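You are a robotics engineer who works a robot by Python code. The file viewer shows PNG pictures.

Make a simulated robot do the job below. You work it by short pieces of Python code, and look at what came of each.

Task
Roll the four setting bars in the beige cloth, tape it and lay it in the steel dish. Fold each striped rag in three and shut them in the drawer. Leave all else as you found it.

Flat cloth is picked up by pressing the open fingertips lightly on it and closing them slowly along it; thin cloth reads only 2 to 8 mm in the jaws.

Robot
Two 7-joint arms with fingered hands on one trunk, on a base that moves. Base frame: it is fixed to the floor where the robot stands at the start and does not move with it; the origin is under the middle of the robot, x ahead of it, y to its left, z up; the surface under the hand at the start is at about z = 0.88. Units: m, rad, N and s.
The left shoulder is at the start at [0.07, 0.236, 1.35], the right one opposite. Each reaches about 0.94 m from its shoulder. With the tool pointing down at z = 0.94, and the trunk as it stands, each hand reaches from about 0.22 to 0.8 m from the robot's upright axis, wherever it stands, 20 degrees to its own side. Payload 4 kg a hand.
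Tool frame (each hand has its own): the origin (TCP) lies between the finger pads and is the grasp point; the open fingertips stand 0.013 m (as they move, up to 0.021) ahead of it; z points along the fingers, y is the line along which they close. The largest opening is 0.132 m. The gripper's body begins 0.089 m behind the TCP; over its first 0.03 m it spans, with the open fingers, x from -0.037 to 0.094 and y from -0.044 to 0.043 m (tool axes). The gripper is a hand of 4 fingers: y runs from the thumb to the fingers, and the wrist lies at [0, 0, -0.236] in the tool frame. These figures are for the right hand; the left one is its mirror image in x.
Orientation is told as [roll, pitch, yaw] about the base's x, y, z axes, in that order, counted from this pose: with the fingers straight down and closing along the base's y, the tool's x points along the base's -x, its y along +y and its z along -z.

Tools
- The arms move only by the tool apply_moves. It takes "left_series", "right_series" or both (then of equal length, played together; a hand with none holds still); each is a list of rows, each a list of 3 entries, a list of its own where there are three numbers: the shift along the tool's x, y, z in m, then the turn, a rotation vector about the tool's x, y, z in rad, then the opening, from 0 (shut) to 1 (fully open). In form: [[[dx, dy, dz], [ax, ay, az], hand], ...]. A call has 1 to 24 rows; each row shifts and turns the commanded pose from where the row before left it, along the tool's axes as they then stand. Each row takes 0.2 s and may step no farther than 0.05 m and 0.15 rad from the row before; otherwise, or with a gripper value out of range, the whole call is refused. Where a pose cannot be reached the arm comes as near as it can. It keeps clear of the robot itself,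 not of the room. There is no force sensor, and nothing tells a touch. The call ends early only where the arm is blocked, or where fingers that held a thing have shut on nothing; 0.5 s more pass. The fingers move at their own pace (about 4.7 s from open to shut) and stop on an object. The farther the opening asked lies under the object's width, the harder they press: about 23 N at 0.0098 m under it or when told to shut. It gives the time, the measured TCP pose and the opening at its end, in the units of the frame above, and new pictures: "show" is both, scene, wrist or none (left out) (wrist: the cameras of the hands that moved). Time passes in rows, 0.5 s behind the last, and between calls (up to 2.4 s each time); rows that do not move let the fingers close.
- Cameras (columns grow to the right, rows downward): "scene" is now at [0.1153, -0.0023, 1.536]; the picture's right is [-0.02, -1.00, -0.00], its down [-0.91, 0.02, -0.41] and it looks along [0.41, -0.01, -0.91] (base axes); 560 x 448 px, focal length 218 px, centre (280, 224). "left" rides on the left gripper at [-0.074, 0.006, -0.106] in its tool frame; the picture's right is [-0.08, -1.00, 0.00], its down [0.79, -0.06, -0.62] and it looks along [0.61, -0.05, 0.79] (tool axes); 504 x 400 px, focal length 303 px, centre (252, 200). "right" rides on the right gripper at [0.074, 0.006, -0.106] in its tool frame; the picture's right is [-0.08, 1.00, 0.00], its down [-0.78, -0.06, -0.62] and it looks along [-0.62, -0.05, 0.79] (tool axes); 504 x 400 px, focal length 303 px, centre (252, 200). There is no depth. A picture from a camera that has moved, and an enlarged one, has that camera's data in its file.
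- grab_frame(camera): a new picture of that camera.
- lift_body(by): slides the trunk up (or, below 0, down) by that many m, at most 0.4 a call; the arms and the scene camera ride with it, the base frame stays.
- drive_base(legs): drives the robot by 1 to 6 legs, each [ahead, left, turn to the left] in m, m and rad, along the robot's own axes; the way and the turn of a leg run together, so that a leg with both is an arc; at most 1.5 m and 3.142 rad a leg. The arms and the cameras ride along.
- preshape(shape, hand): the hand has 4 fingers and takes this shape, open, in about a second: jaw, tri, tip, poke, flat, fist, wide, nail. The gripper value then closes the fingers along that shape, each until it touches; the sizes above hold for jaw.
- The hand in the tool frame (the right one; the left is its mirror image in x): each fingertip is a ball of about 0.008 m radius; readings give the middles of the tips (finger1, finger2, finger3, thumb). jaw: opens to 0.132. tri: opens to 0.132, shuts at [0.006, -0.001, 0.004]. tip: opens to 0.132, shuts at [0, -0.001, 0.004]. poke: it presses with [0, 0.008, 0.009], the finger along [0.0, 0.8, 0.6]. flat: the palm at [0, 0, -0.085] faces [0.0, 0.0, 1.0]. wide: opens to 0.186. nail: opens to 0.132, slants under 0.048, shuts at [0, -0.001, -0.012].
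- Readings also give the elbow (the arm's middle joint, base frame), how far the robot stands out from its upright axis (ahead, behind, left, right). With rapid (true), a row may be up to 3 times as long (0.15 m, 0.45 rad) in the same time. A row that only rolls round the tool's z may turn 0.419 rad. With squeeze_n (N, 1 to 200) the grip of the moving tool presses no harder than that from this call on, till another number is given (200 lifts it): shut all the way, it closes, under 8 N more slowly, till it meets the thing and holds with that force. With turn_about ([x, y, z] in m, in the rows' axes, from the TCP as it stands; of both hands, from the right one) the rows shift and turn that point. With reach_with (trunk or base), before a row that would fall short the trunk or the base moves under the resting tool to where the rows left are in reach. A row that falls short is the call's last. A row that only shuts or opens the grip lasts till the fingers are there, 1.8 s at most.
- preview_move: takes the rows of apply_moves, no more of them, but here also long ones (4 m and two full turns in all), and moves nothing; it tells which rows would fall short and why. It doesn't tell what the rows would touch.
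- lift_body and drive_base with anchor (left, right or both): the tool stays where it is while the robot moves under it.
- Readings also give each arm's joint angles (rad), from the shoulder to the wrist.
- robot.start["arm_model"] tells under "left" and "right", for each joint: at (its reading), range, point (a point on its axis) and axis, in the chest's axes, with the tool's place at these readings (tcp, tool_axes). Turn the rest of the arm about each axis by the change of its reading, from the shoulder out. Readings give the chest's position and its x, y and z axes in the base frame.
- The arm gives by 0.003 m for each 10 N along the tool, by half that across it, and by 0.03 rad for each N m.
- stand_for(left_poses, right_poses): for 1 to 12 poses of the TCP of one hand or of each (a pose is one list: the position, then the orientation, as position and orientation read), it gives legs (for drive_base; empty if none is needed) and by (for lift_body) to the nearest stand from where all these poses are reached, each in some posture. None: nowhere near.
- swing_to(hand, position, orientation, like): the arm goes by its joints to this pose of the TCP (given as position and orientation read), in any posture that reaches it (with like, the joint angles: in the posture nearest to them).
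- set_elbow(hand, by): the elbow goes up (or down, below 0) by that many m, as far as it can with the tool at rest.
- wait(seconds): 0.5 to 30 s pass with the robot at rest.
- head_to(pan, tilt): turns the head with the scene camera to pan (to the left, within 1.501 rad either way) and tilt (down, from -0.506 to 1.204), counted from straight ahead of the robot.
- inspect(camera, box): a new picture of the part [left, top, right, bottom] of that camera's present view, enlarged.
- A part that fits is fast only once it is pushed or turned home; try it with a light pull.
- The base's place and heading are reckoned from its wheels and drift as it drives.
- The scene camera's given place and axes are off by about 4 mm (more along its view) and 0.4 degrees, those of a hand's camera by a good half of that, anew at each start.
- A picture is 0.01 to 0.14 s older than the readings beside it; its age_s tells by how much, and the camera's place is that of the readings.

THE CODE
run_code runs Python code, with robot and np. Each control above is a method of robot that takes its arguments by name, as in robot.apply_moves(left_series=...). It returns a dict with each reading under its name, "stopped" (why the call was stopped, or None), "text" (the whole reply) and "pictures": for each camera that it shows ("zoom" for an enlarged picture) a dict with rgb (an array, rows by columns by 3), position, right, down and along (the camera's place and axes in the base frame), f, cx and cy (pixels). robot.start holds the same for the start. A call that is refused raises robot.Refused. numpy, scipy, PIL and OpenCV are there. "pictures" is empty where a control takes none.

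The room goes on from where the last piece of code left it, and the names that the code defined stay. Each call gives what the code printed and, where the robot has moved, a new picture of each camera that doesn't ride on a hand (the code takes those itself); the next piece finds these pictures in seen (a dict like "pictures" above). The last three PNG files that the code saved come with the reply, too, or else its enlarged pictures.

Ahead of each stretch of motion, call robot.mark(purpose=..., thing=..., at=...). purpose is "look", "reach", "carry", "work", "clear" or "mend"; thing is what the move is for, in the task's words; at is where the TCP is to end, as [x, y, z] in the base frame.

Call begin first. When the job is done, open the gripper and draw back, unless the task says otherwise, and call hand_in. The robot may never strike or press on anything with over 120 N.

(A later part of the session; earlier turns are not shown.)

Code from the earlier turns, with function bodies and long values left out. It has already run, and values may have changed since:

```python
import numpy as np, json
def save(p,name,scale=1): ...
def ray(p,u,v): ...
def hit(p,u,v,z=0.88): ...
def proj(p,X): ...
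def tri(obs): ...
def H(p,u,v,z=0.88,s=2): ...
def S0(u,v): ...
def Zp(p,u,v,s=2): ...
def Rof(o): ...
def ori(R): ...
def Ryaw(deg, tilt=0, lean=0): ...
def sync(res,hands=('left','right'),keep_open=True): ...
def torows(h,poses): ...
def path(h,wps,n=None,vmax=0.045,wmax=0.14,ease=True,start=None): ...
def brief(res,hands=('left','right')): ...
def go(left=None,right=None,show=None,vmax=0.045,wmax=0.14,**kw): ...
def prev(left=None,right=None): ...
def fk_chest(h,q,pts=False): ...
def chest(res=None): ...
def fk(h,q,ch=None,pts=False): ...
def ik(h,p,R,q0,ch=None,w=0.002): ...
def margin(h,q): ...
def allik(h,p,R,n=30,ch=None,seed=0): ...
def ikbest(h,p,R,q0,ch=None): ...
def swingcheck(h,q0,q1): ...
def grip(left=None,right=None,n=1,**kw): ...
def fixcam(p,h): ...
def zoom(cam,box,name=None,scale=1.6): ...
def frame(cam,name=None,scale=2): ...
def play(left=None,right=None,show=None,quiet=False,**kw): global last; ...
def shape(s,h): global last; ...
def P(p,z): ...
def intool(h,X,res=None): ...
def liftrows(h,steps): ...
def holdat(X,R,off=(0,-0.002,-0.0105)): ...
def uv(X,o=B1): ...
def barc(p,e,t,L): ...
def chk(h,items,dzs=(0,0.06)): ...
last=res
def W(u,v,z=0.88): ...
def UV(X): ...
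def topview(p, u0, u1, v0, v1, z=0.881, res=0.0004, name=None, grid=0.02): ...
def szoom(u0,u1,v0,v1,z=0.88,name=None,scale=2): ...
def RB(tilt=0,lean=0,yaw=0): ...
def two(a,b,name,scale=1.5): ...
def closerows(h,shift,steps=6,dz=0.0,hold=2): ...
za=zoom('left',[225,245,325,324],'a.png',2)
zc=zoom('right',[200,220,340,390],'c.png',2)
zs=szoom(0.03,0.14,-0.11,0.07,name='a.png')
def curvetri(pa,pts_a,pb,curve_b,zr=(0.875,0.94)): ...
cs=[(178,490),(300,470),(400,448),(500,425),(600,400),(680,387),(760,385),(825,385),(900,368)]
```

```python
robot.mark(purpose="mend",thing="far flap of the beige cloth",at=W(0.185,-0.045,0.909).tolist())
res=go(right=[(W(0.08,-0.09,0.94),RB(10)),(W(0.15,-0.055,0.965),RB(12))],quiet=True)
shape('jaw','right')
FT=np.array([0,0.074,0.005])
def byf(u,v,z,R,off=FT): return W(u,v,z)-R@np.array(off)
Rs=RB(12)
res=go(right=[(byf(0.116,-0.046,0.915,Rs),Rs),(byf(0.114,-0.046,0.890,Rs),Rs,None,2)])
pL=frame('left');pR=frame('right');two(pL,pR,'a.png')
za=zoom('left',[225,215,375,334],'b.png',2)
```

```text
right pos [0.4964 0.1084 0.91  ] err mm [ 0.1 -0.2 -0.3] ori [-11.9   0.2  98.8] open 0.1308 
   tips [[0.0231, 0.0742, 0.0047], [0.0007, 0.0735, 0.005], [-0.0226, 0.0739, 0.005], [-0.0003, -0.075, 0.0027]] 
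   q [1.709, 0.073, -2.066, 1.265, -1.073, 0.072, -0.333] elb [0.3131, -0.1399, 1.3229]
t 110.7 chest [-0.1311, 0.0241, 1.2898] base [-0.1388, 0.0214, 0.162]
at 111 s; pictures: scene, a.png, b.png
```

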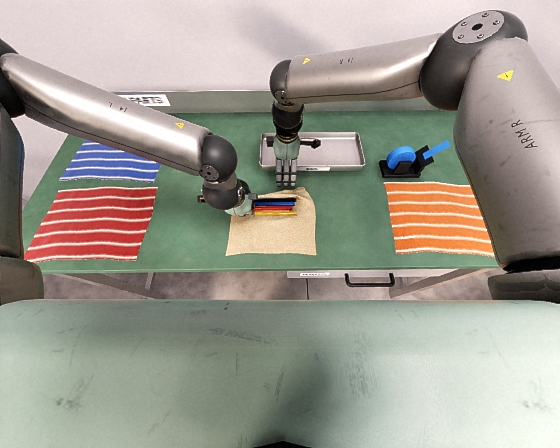

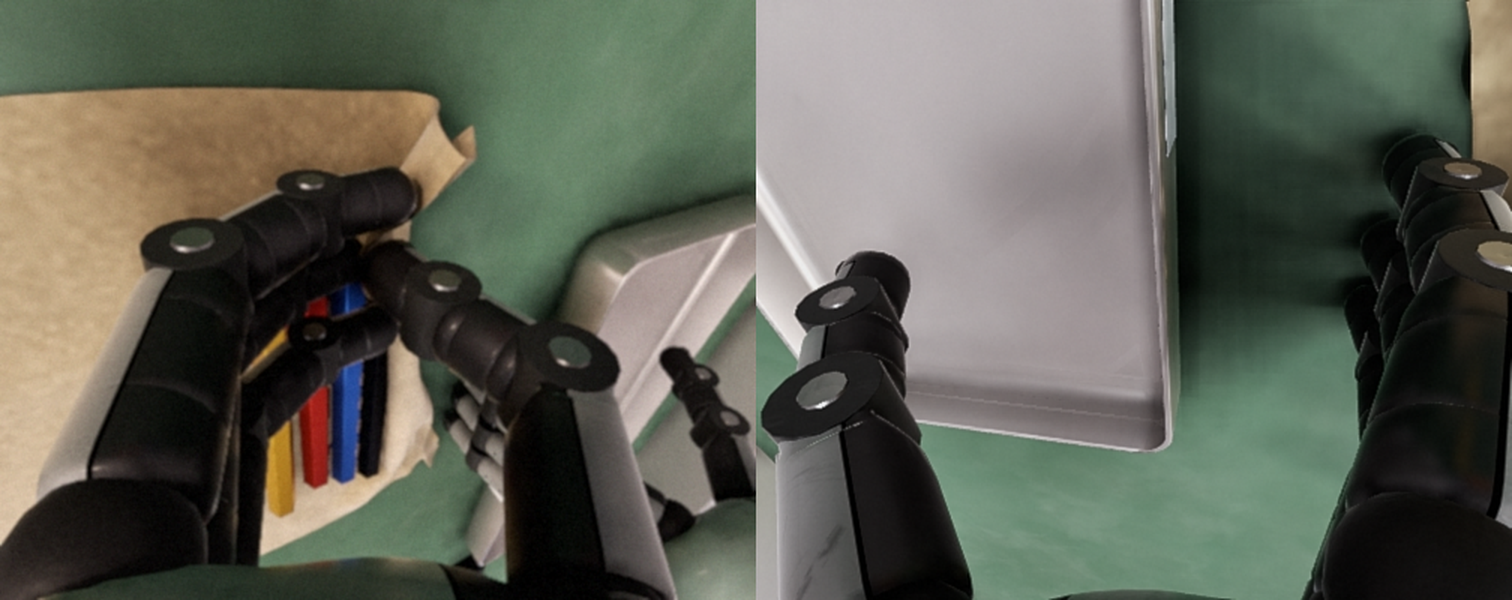

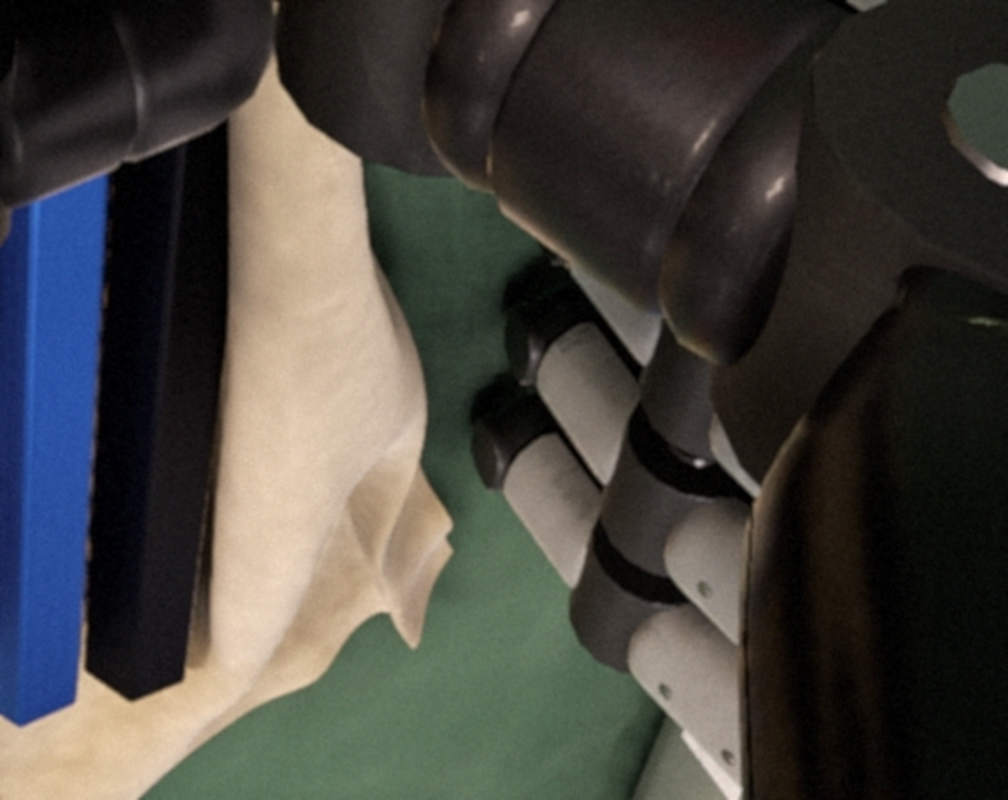

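```python
robot.mark(purpose="work",thing="far flap of the beige cloth, folded over the bars",at=byf(0.0,-0.046,0.904,Rs).tolist())
res=go(right=[(byf(0.095,-0.046,0.8887,Rs),Rs,None,1.5),(byf(0.077,-0.046,0.889,Rs),Rs,None,1.5),(byf(0.070,-0.046,0.900,Rs),Rs,None,1.5),(byf(0.060,-0.046,0.907,Rs),Rs,None,1.2),(byf(0.046,-0.046,0.907,Rs),Rs,None,1.2)])
pL=frame('left');pR=frame('right');two(pL,pR,'a.png')
za=zoom('left',[170,205,350,348],'b.png',2)
zs=szoom(-0.02,0.14,-0.15,0.13,name='c.png')
```

```text
right pos [0.4291 0.0976 0.928 ] err mm [ 0.  -0.3  0.7] ori [-12.1   0.1  98.9] open 0.1308 
   tips [[0.0231, 0.0742, 0.0047], [0.0007, 0.0735, 0.005], [-0.0226, 0.0739, 0.005], [-0.0003, -0.075, 0.0027]] 
   q [1.761, 0.162, -2.014, 1.588, -1.127, -0.033, -0.14] elb [0.315, -0.1701, 1.3441]
t 112.6 chest [-0.1315, 0.0238, 1.2915] base [-0.1388, 0.0214, 0.162]
at 113 s; pictures: scene, a.png, b.png, c.png
```

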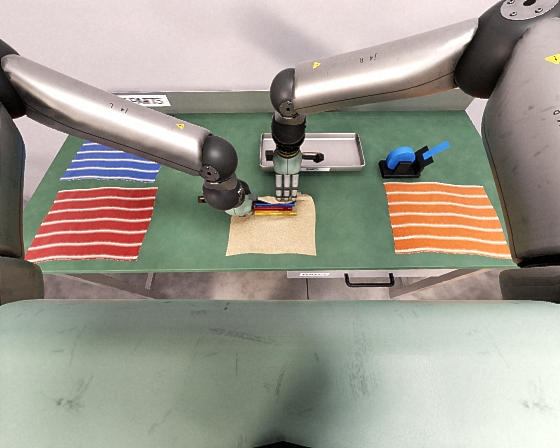

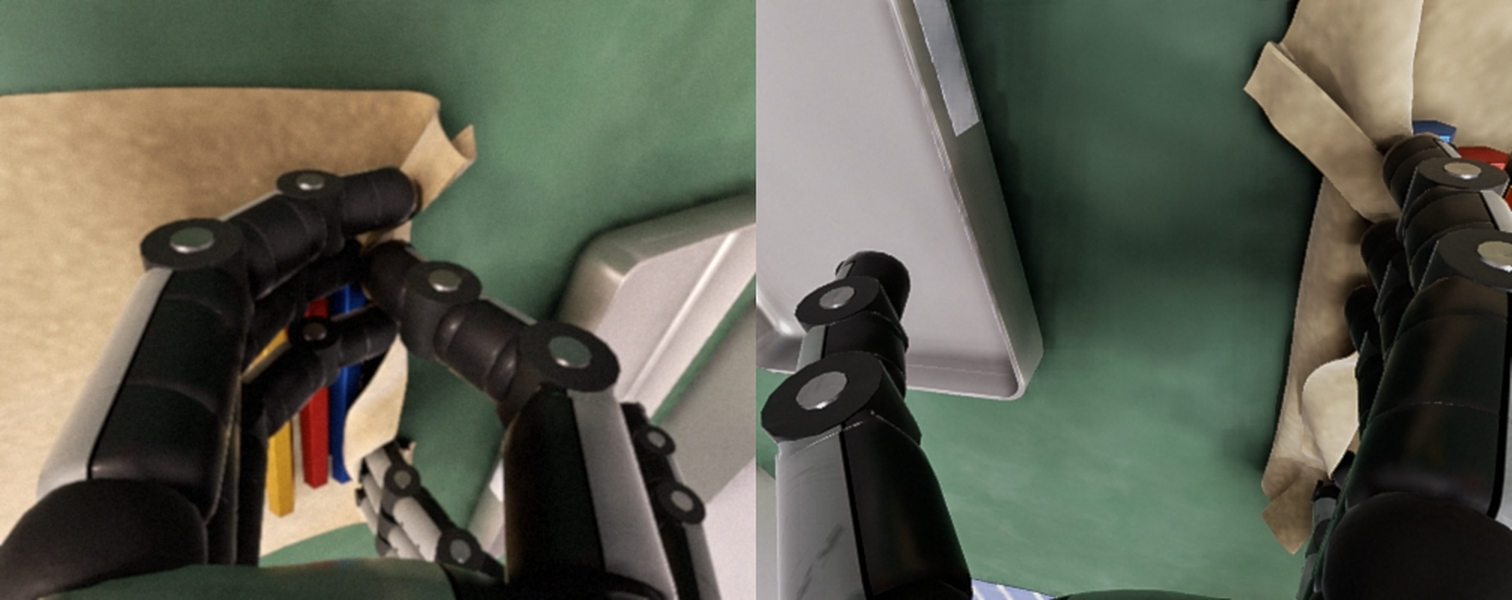

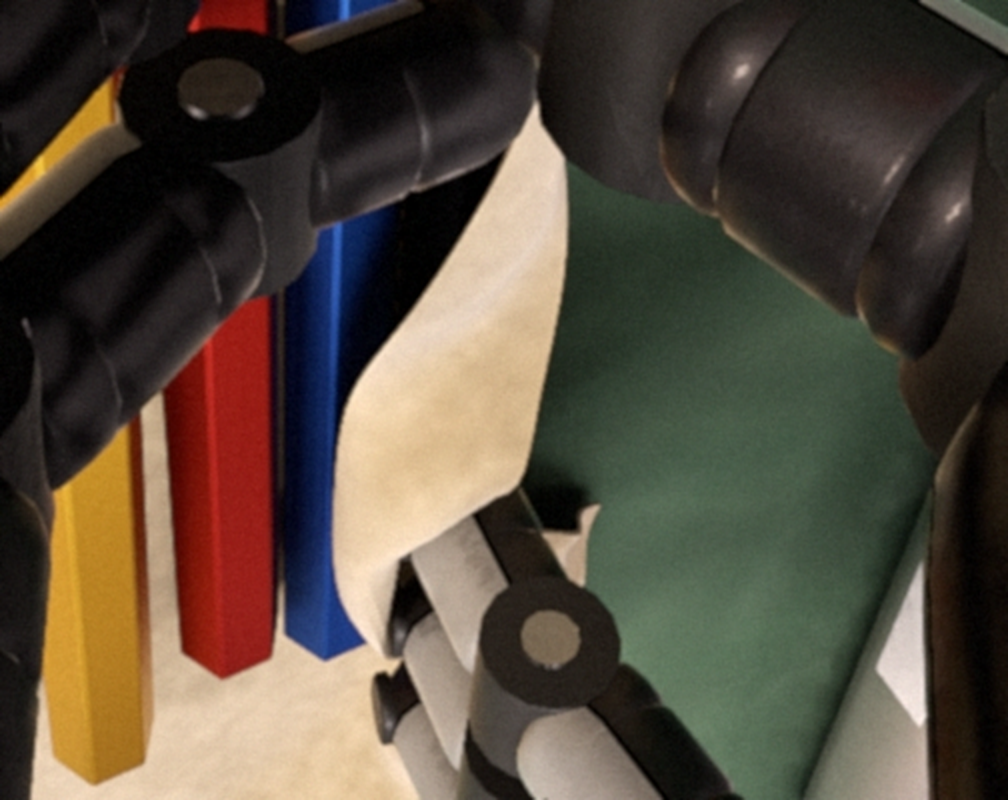

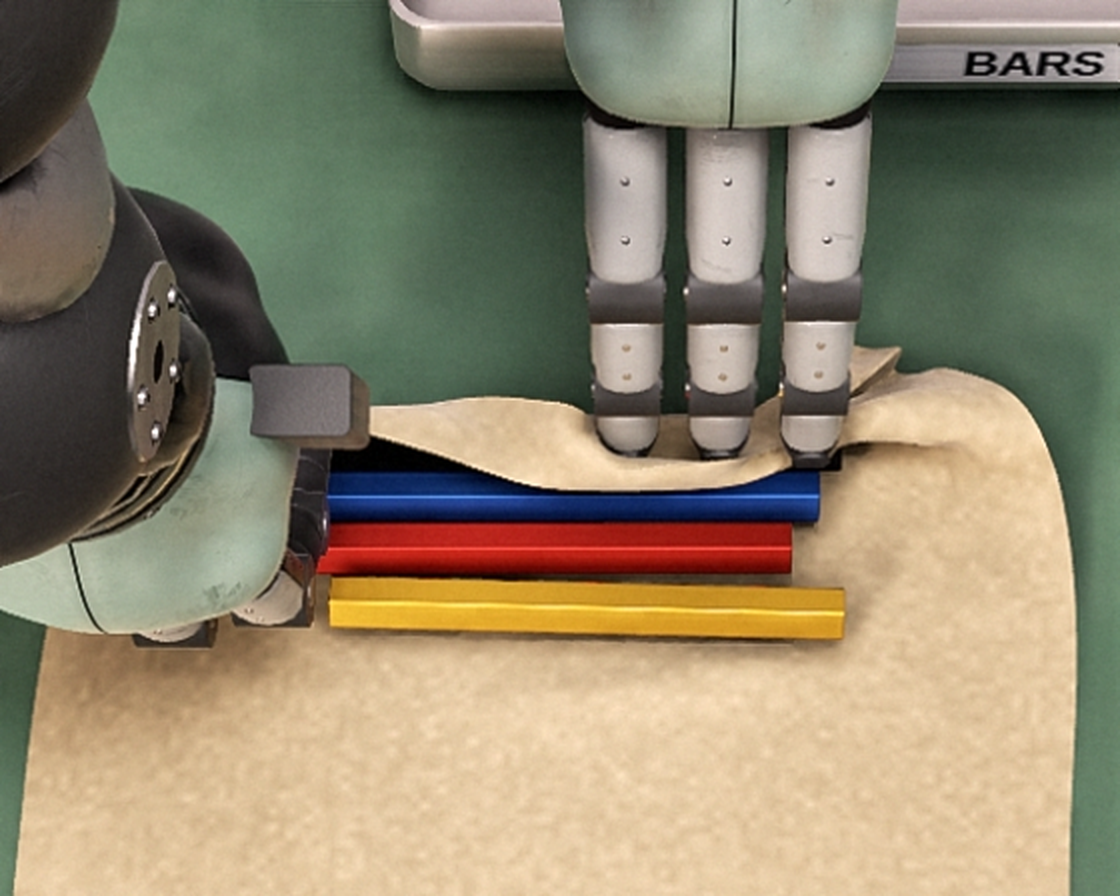

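```python
res=go(right=[(byf(0.030,-0.046,0.9045,Rs),Rs,None,2),(byf(0.004,-0.046,0.9035,Rs),Rs,None,3)])
pL=frame('left');pR=frame('right');two(pL,pR,'a.png')
za=zoom('left',[130,205,330,364],'b.png',2)
zs=szoom(-0.05,0.12,-0.15,0.13,name='c.png')
```

```text
right pos [0.3881 0.0912 0.9234] err mm [ 0.5 -0.2 -0.4] ori [-12.1   0.1  98.8] open 0.1308 
   tips [[0.0231, 0.0742, 0.0047], [0.0007, 0.0735, 0.005], [-0.0228, 0.0734, 0.0062], [-0.0003, -0.075, 0.0027]] 
   q [1.754, 0.188, -1.995, 1.74, -1.154, -0.099, -0.024] elb [0.3149, -0.1789, 1.342]
t 114.3 chest [-0.1315, 0.0236, 1.2915] base [-0.1388, 0.0214, 0.162]
at 115 s; pictures: scene, a.png, b.png, c.png
```

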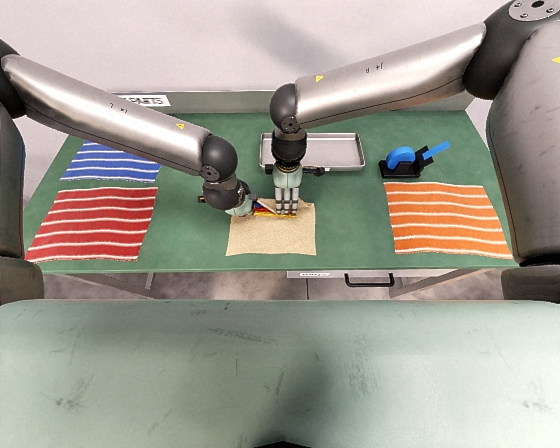

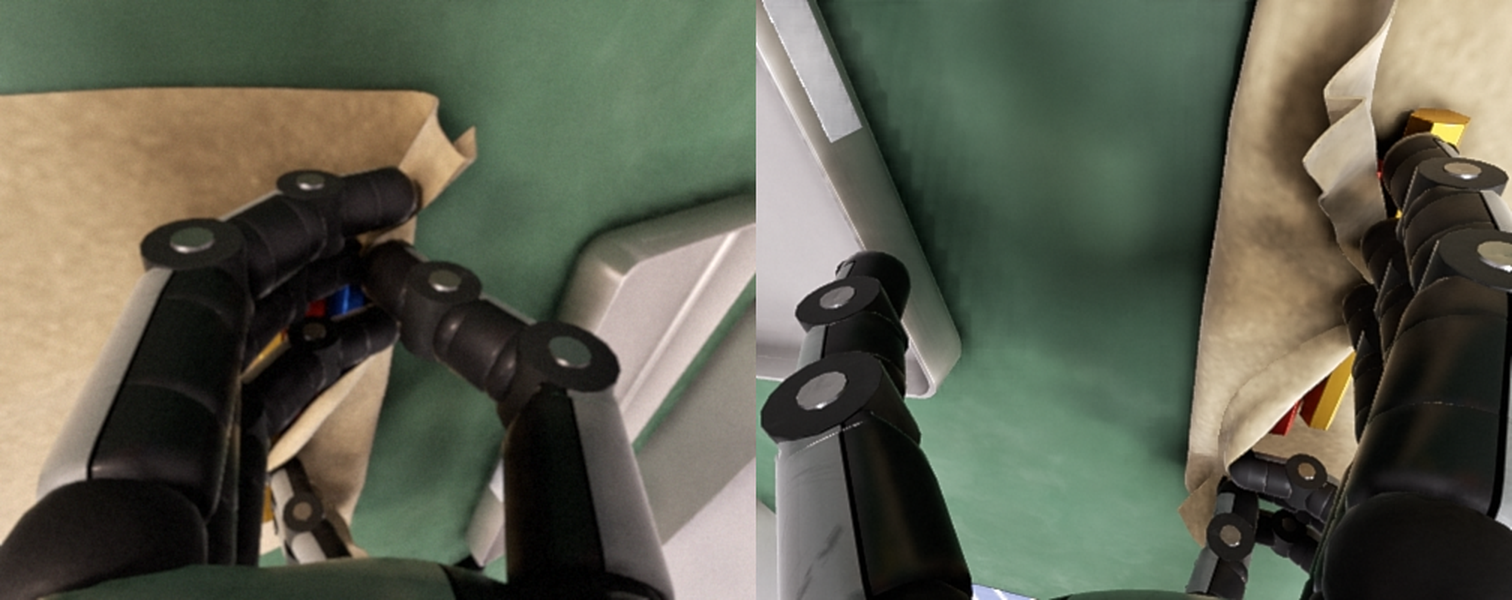

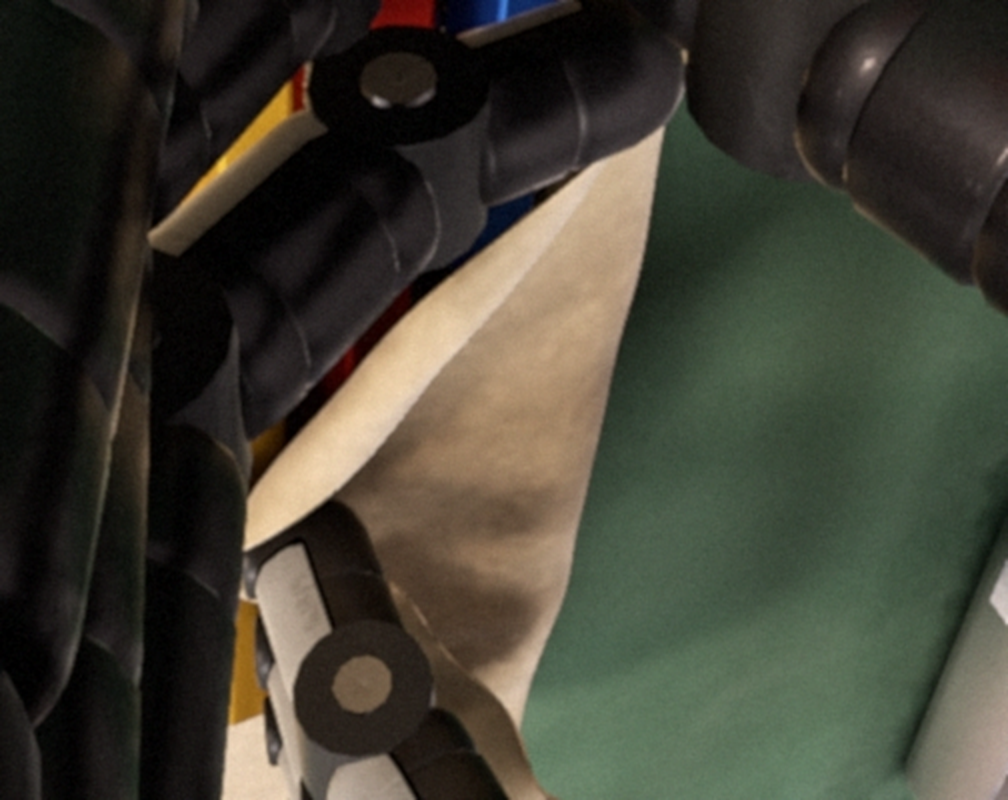

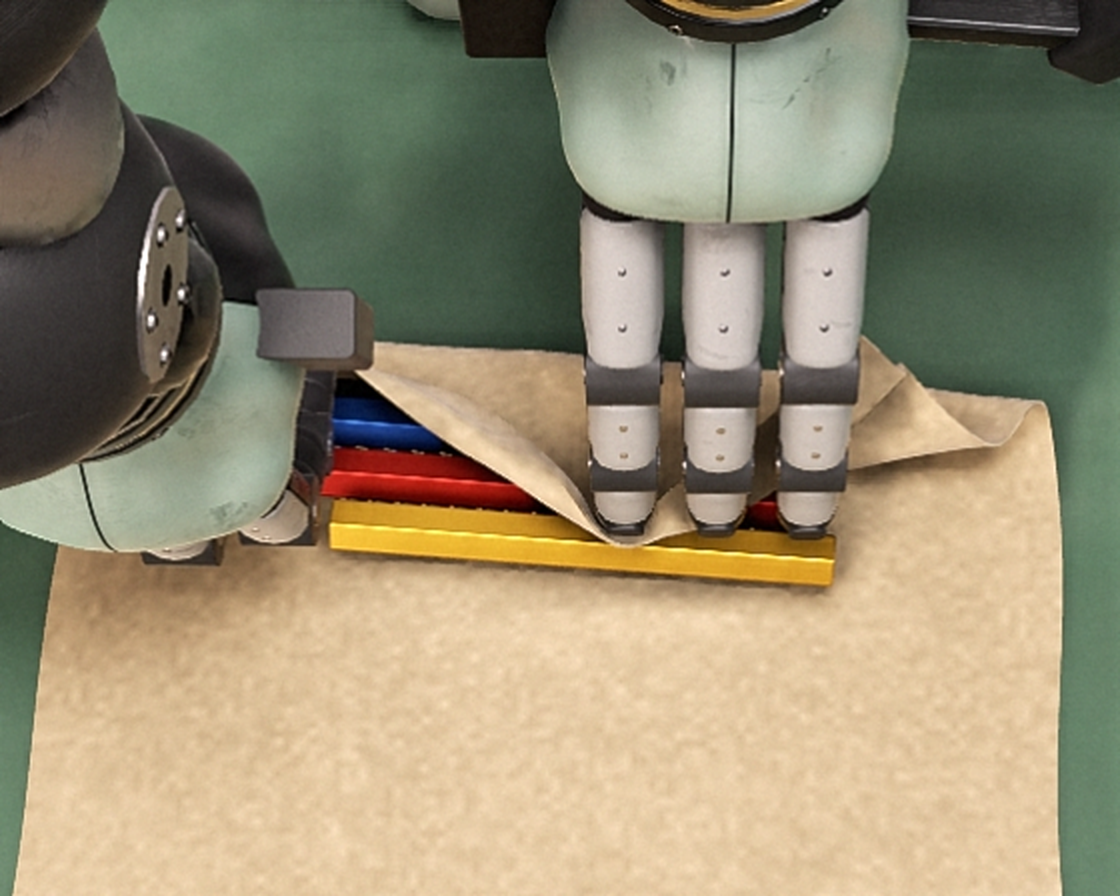

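```python
def thumb(u,v,z,R,op): return W(u,v,z)-R@np.array([0,-(op/2+0.010),0.004])
print(UV(np.array(last['left_position'])+Rof(last['left_orientation'])@np.array(last['left_fingertips'][3])))
robot.mark(purpose="work",thing="left end of the beige cloth's flap",at=thumb(0.002,0.062,0.903,RB(-8),0.03).tolist())
res=go(left=[(thumb(0.037,0.089,0.912,RB(14),0.02),RB(14),0.03,3),(thumb(0.026,0.078,0.905,RB(-3),0.03),RB(-3),0.03,3),(thumb(0.004,0.060,0.9035,RB(-8),0.03),RB(-8),0.03,3)])
pL=frame('left');pR=frame('right');two(pL,pR,'a.png')
zs=szoom(-0.05,0.12,-0.15,0.15,name='c.png')
```

```text
[0.0371 0.0903 0.9137]
left pos [0.2762 0.1813 0.9116] err mm [-0.5  0.2  0.7] ori [ 8.1 -0.3 99. ] open 0.0294 
   tips [[-0.0237, 0.0224, 0.0068], [-0.0004, 0.0235, 0.0053], [0.0231, 0.0226, 0.0049], [-0.0001, -0.0234, 0.0031]] 
   q [1.737, 0.391, -1.995, 1.892, -1.201, 0.171, -0.103] elb [0.2019, 0.4239, 1.331]
t 117.1 chest [-0.1315, 0.0235, 1.2885] base [-0.1388, 0.0214, 0.162]
at 117 s; pictures: scene, a.png, c.png
```

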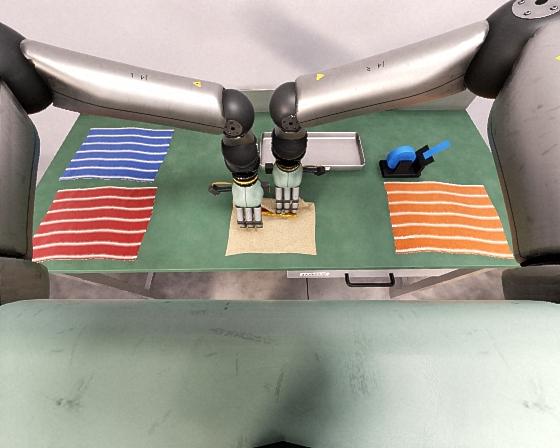

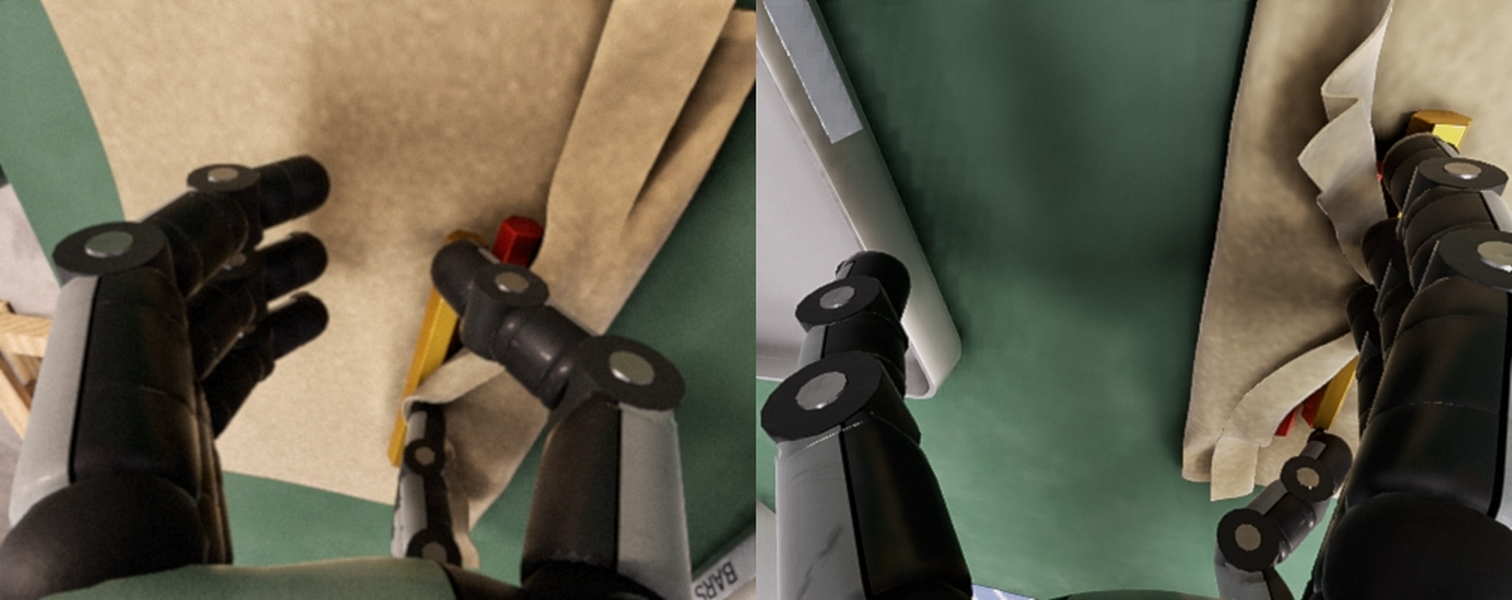

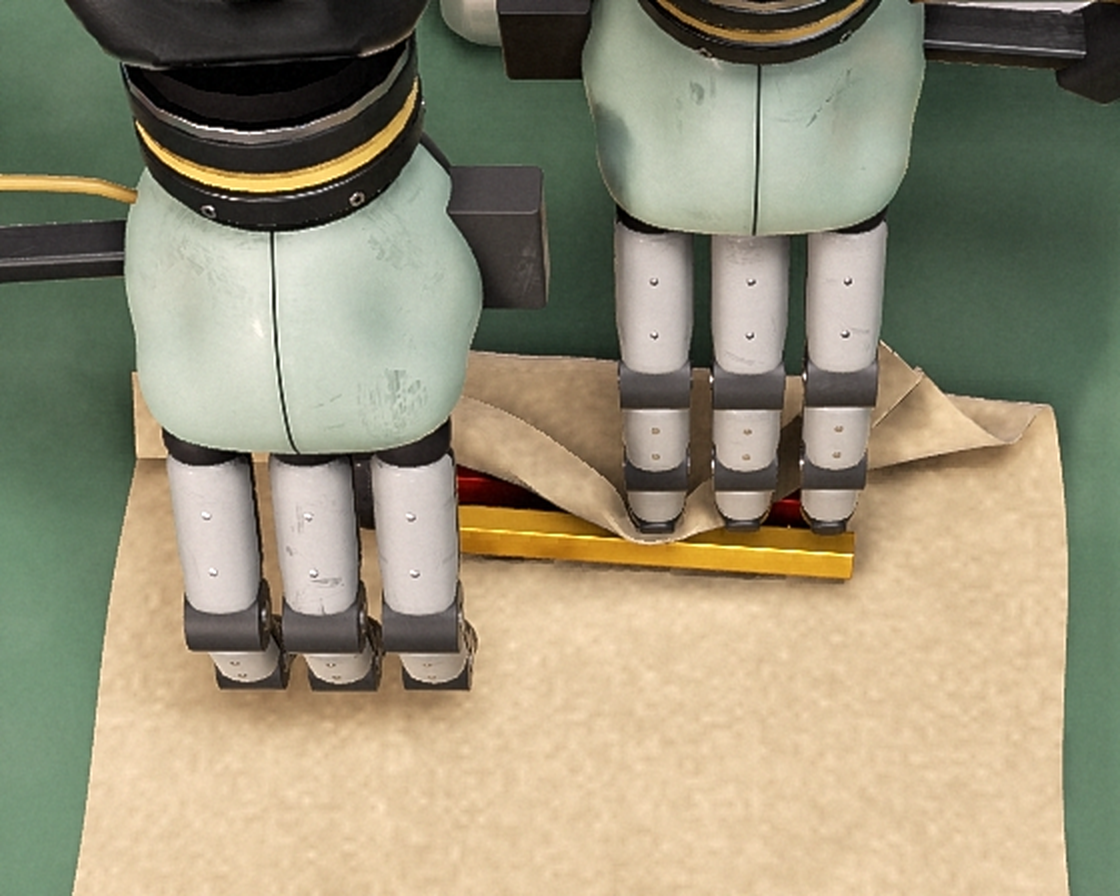

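```python
robot.mark(purpose="work",thing="flap of the beige cloth, smoothed over the bars",at=byf(0.010,0.085,0.899,Rs).tolist())
res=go(left=[(W(-0.03,0.075,0.94),RB(-5),0.045,1.5),(W(-0.08,0.21,0.96),RB(0),0.045,4),(W(-0.085,0.22,0.96),RB(0),0.045,4)],
       right=[(byf(0.007,-0.044,0.9038,Rs),Rs,None,2),(byf(0.010,0.0,0.9038,Rs),Rs,None,2.5),(byf(0.011,0.05,0.9035,Rs),Rs,None,2.5),(byf(0.011,0.092,0.902,Rs),Rs,None,2.5)])
pL=frame('left');pR=frame('right');two(pL,pR,'a.png')
zs=szoom(-0.05,0.12,-0.15,0.15,name='c.png')
```

```text
left pos [0.1874 0.3301 0.96  ] err mm [-0.2  1.1  0. ] ori [-0.2 -0.1 99. ] open 0.0438 
   tips [[-0.0233, 0.03, 0.0065], [-0.0002, 0.0306, 0.0041], [0.024, 0.0301, 0.0051], [-0.0002, -0.032, 0.0046]] 
   q [1.927, 0.969, -2.061, 2.389, -1.297, -0.01, -0.206] elb [0.0582, 0.5681, 1.3531]
right pos [0.3729 0.2285 0.9222] err mm [-0.  -0.2 -0.1] ori [-12.    0.2  98.9] open 0.1308 
   tips [[0.0231, 0.0742, 0.0047], [0.0007, 0.0735, 0.005], [-0.023, 0.0737, 0.0051], [-0.0003, -0.075, 0.0027]] 
   q [1.709, -0.197, -1.962, 1.326, -1.192, 0.017, -0.021] elb [0.284, -0.0489, 1.3248]
t 119.8 chest [-0.1324, 0.0256, 1.2905] base [-0.1388, 0.0214, 0.162]
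at 120 s; pictures: scene, a.png, c.png
```

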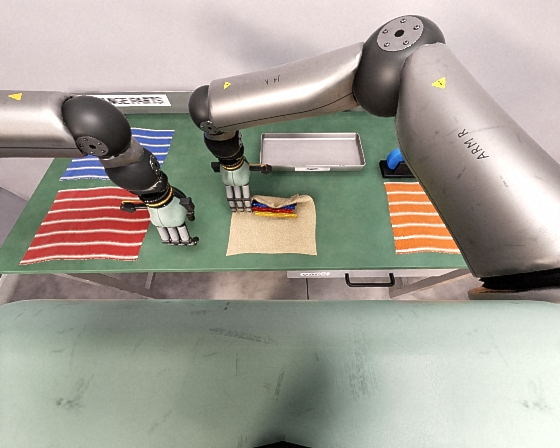

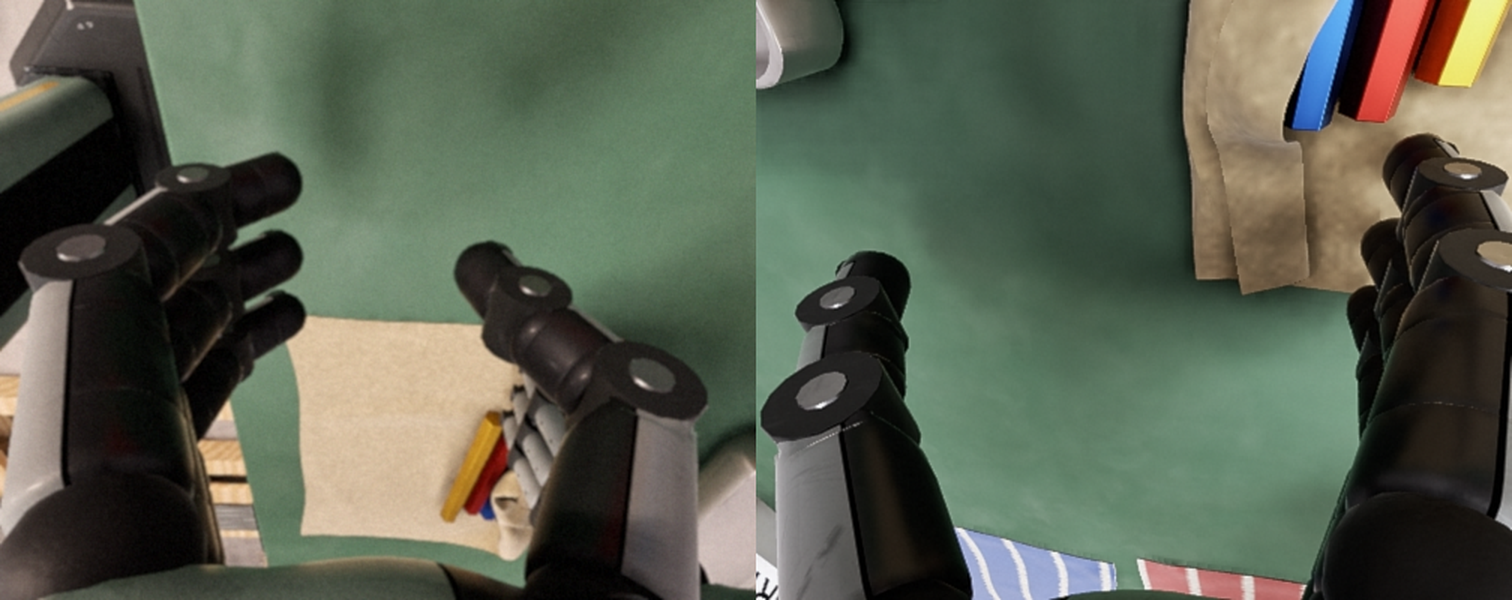

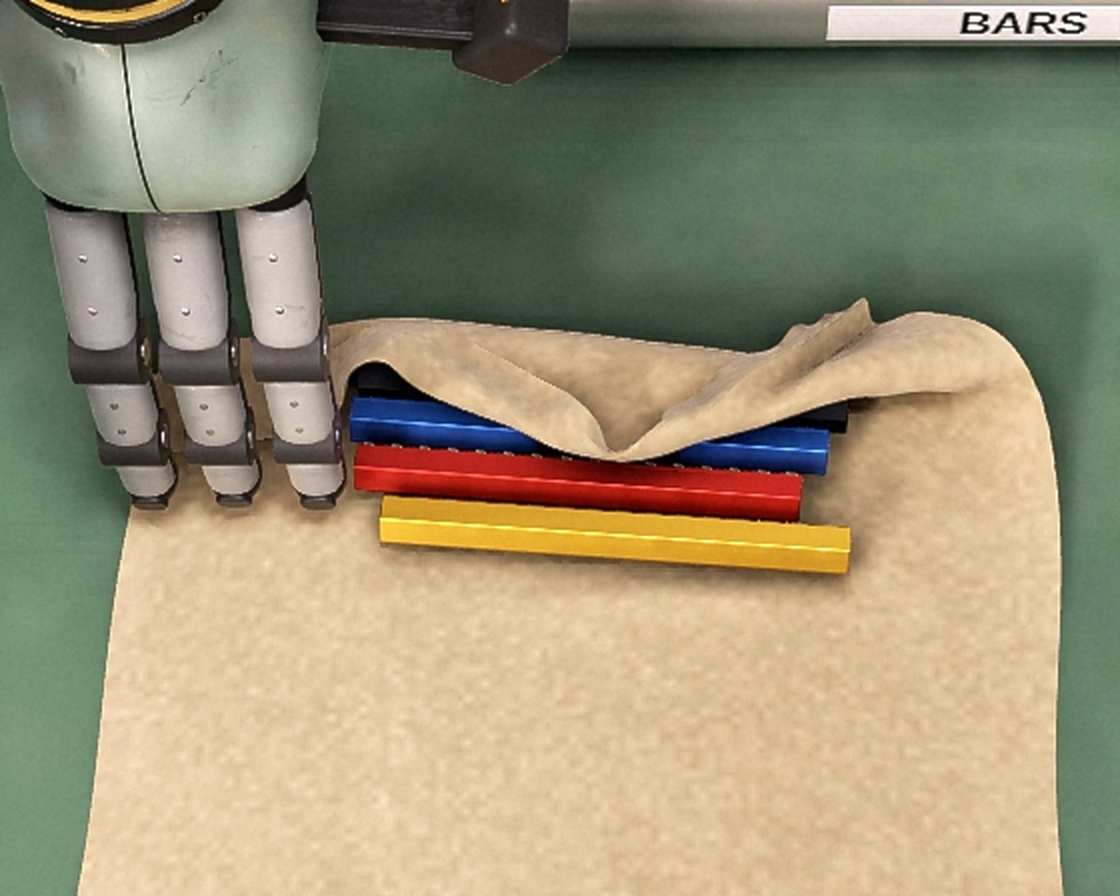

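```python
robot.mark(purpose="mend",thing="flap of the beige cloth, smoothed over the bars",at=byf(0.06,-0.072,0.905,Rs).tolist())
res=go(right=[(byf(0.015,0.085,0.935,Rs),Rs,None,1.5),(byf(0.05,-0.02,0.95,Rs),Rs),(byf(0.072,-0.072,0.935,Rs),Rs,None,3),(byf(0.072,-0.072,0.925,Rs),Rs,None,3)],
       left=[(W(-0.075,0.22,0.96),RB(0),0.132,2.5),(byf(0.02,0.14,0.95,Rs),Rs,0.132,4),(byf(0.068,0.056,0.925,Rs),Rs,0.132,4)],vmax=0.04)
pL=frame('left');pR=frame('right');two(pL,pR,'a.png')
zs=szoom(-0.05,0.12,-0.15,0.15,name='c.png')
```

```text
left pos [0.4346 0.2015 0.946 ] err mm [-0.3 -0.6  0.7] ori [-12.1  -0.1  98.9] open 0.1316 
   tips [[-0.0235, 0.0736, 0.005], [-0.0001, 0.074, 0.0048], [0.0233, 0.0741, 0.0048], [-0.0003, -0.0759, 0.0038]] 
   q [1.772, 0.337, -1.976, 1.625, -1.162, -0.035, -0.295] elb [0.2089, 0.407, 1.3462]
right pos [0.4587 0.0756 0.9449] err mm [-0.1 -0.7 -0.4] ori [-12.    0.1  98.9] open 0.1308 
   tips [[0.0231, 0.0742, 0.0047], [0.0007, 0.0735, 0.005], [-0.023, 0.0737, 0.0051], [-0.0003, -0.075, 0.0027]] 
   q [1.785, 0.216, -2.007, 1.548, -1.138, 0.01, -0.229] elb [0.314, -0.1901, 1.3511]
t 123.0 chest [-0.1312, 0.0238, 1.2903] base [-0.1388, 0.0214, 0.162]
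at 123 s; pictures: scene, a.png, c.png
```

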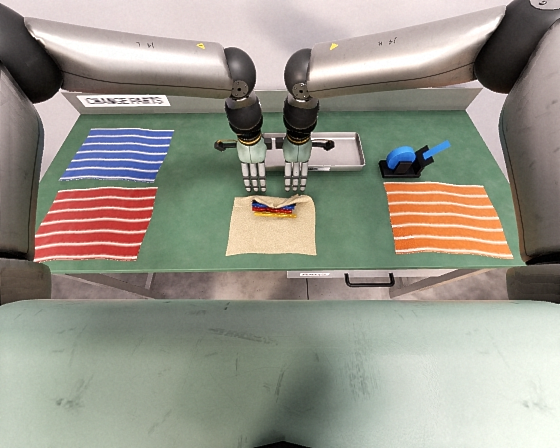

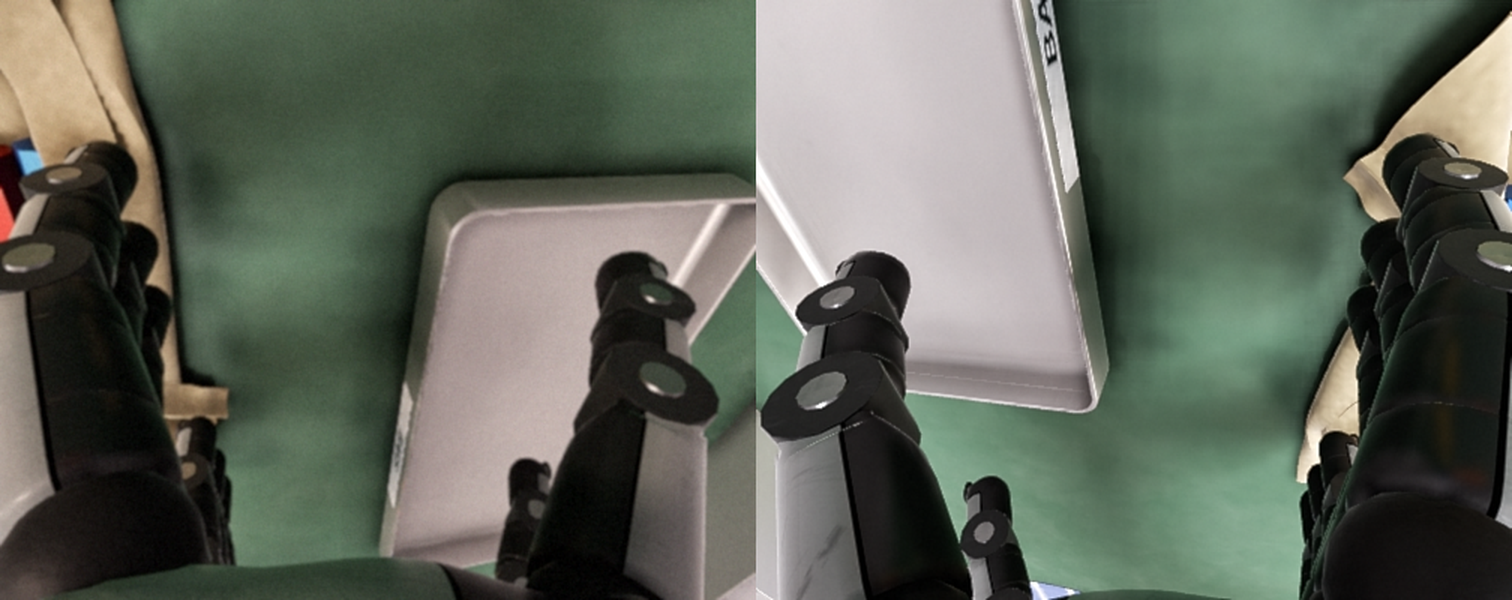

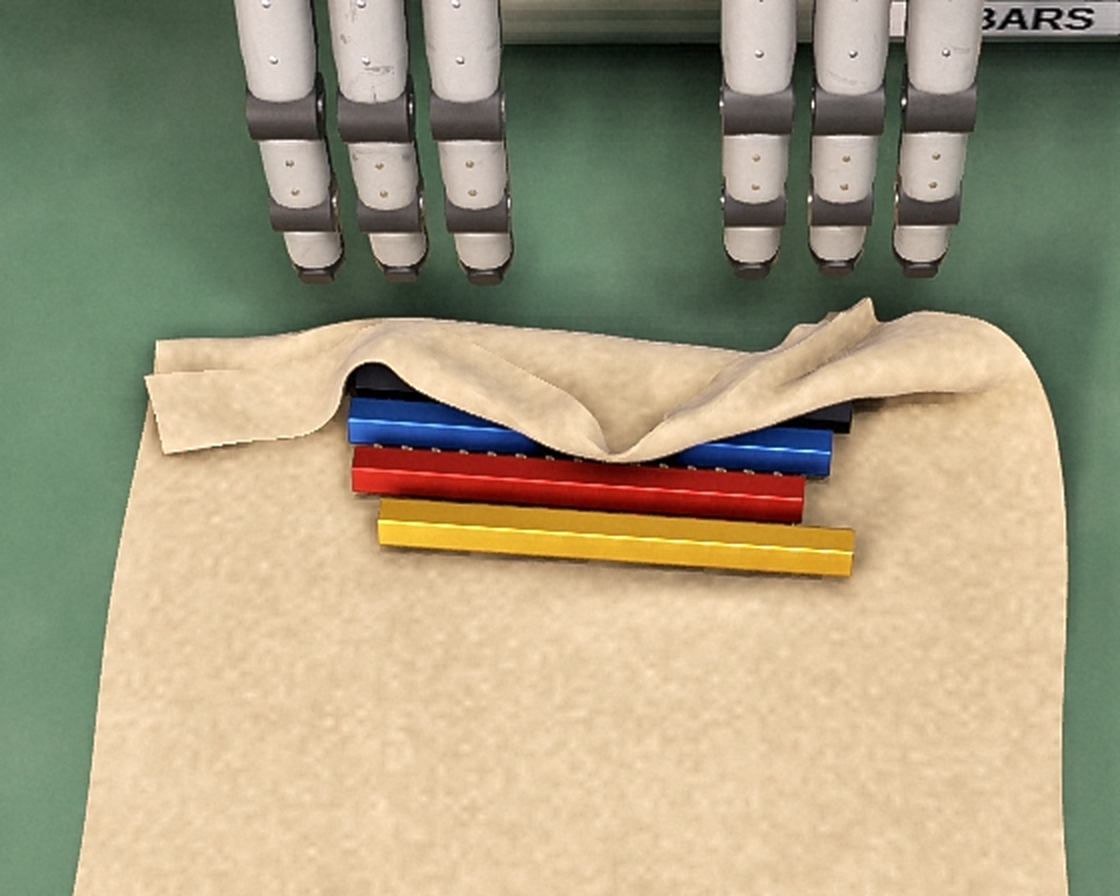

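```python
robot.mark(purpose="work",thing="flap of the beige cloth, smoothed over the bars",at=byf(-0.008,-0.072,0.901,Rs).tolist())
def wp(v,pts,R=None): 
    R=Rs if R is None else R
    return [(byf(u/1000,v,z,R),R,None,n) for u,z,n in pts]
res=go(left=wp(0.056,[(86,0.912,1.2),(86,0.896,1.5),(71,0.897,1.5),(64,0.901,1),(54,0.9022,1),(24,0.9015,3)]),
       right=wp(-0.072,[(94,0.914,1.2),(94,0.892,1.5),(70,0.894,1.5),(60,0.901,1),(49,0.9022,1),(19,0.9015,3)]))
pL=frame('left');pR=frame('right');two(pL,pR,'a.png')
zs=szoom(-0.05,0.12,-0.15,0.15,name='c.png')
```

```text
left pos [0.3916 0.1945 0.9226] err mm [ 0.2 -0.7  0.8] ori [-12.1  -0.1  98.9] open 0.1316 
   tips [[-0.0235, 0.0736, 0.005], [-0.0001, 0.074, 0.0048], [0.0233, 0.0741, 0.0048], [-0.0003, -0.0759, 0.0038]] 
   q [1.744, 0.37, -1.991, 1.778, -1.148, -0.127, -0.188] elb [0.2052, 0.4178, 1.336]
right pos [0.4067 0.0673 0.9224] err mm [ 0.2 -0.7  0.6] ori [-11.9   0.1  98.9] open 0.131 
   tips [[0.0231, 0.0742, 0.0047], [-0.0007, 0.0733, 0.0044], [-0.023, 0.0737, 0.0051], [-0.0003, -0.075, 0.0027]] 
   q [1.761, 0.251, -2.011, 1.737, -1.138, -0.093, -0.093] elb [0.3161, -0.2011, 1.342]
t 125.5 chest [-0.1315, 0.0237, 1.2906] base [-0.1388, 0.0214, 0.162]
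at 126 s; pictures: scene, a.png, c.png
```

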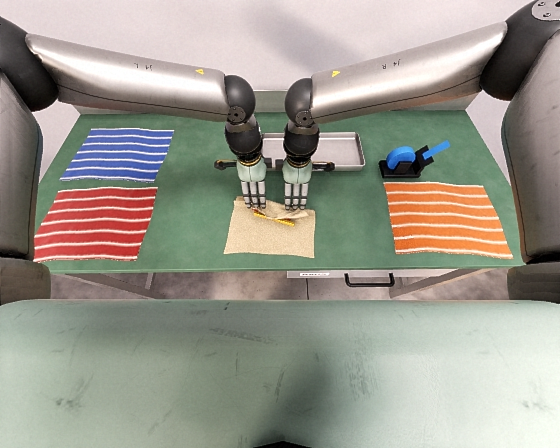

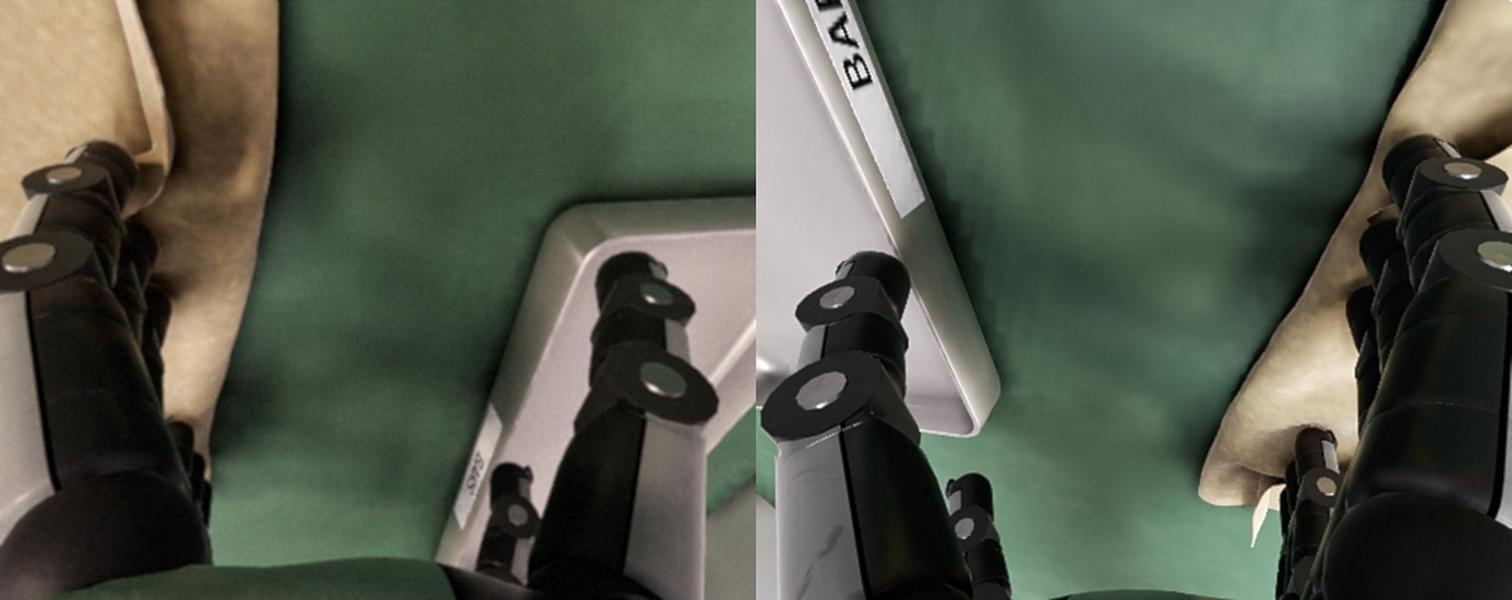

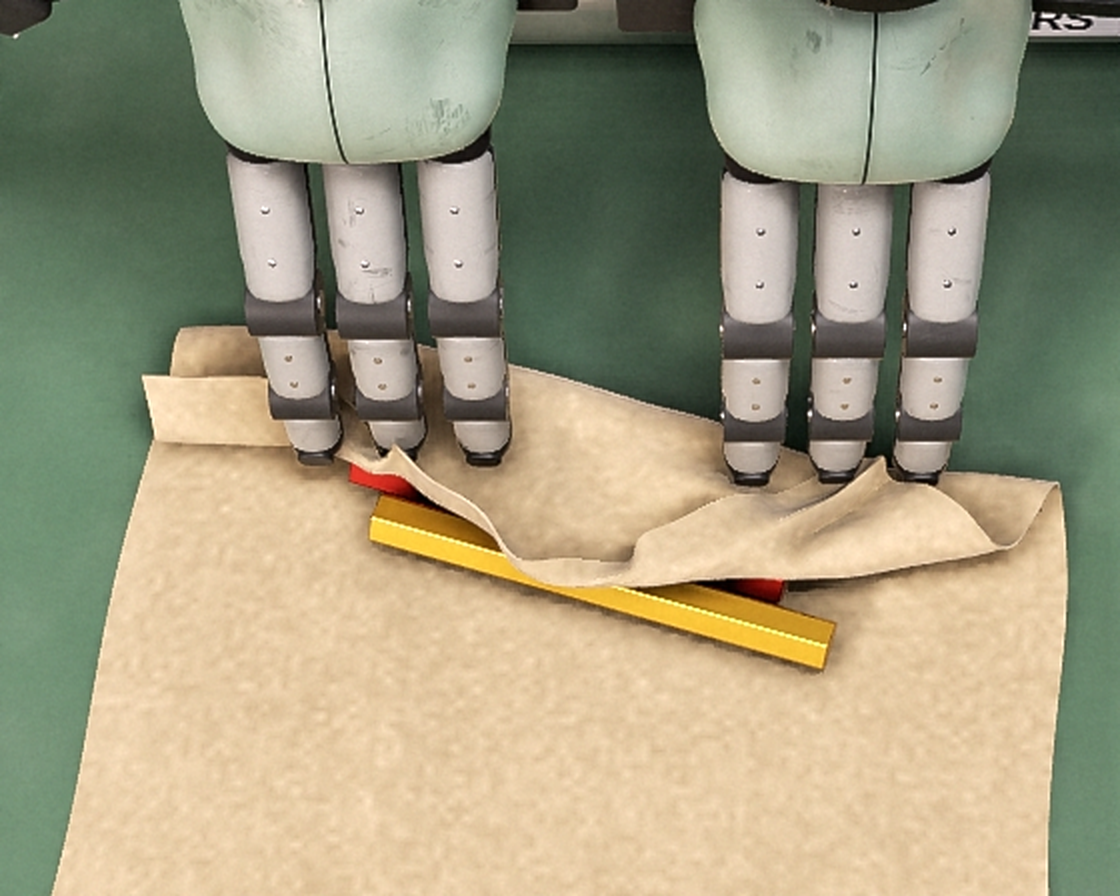

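```python
zs=szoom(-0.18,0.10,-0.17,0.17);topview(zs,-0.18,0.10,-0.17,0.17,name='a.png')
zoom('right',[270,60,504,246],'b.png',2);zoom('right',[270,230,450,373],'c.png',2)
```

```text
at 126 s; pictures: a.png, b.png, c.png
```

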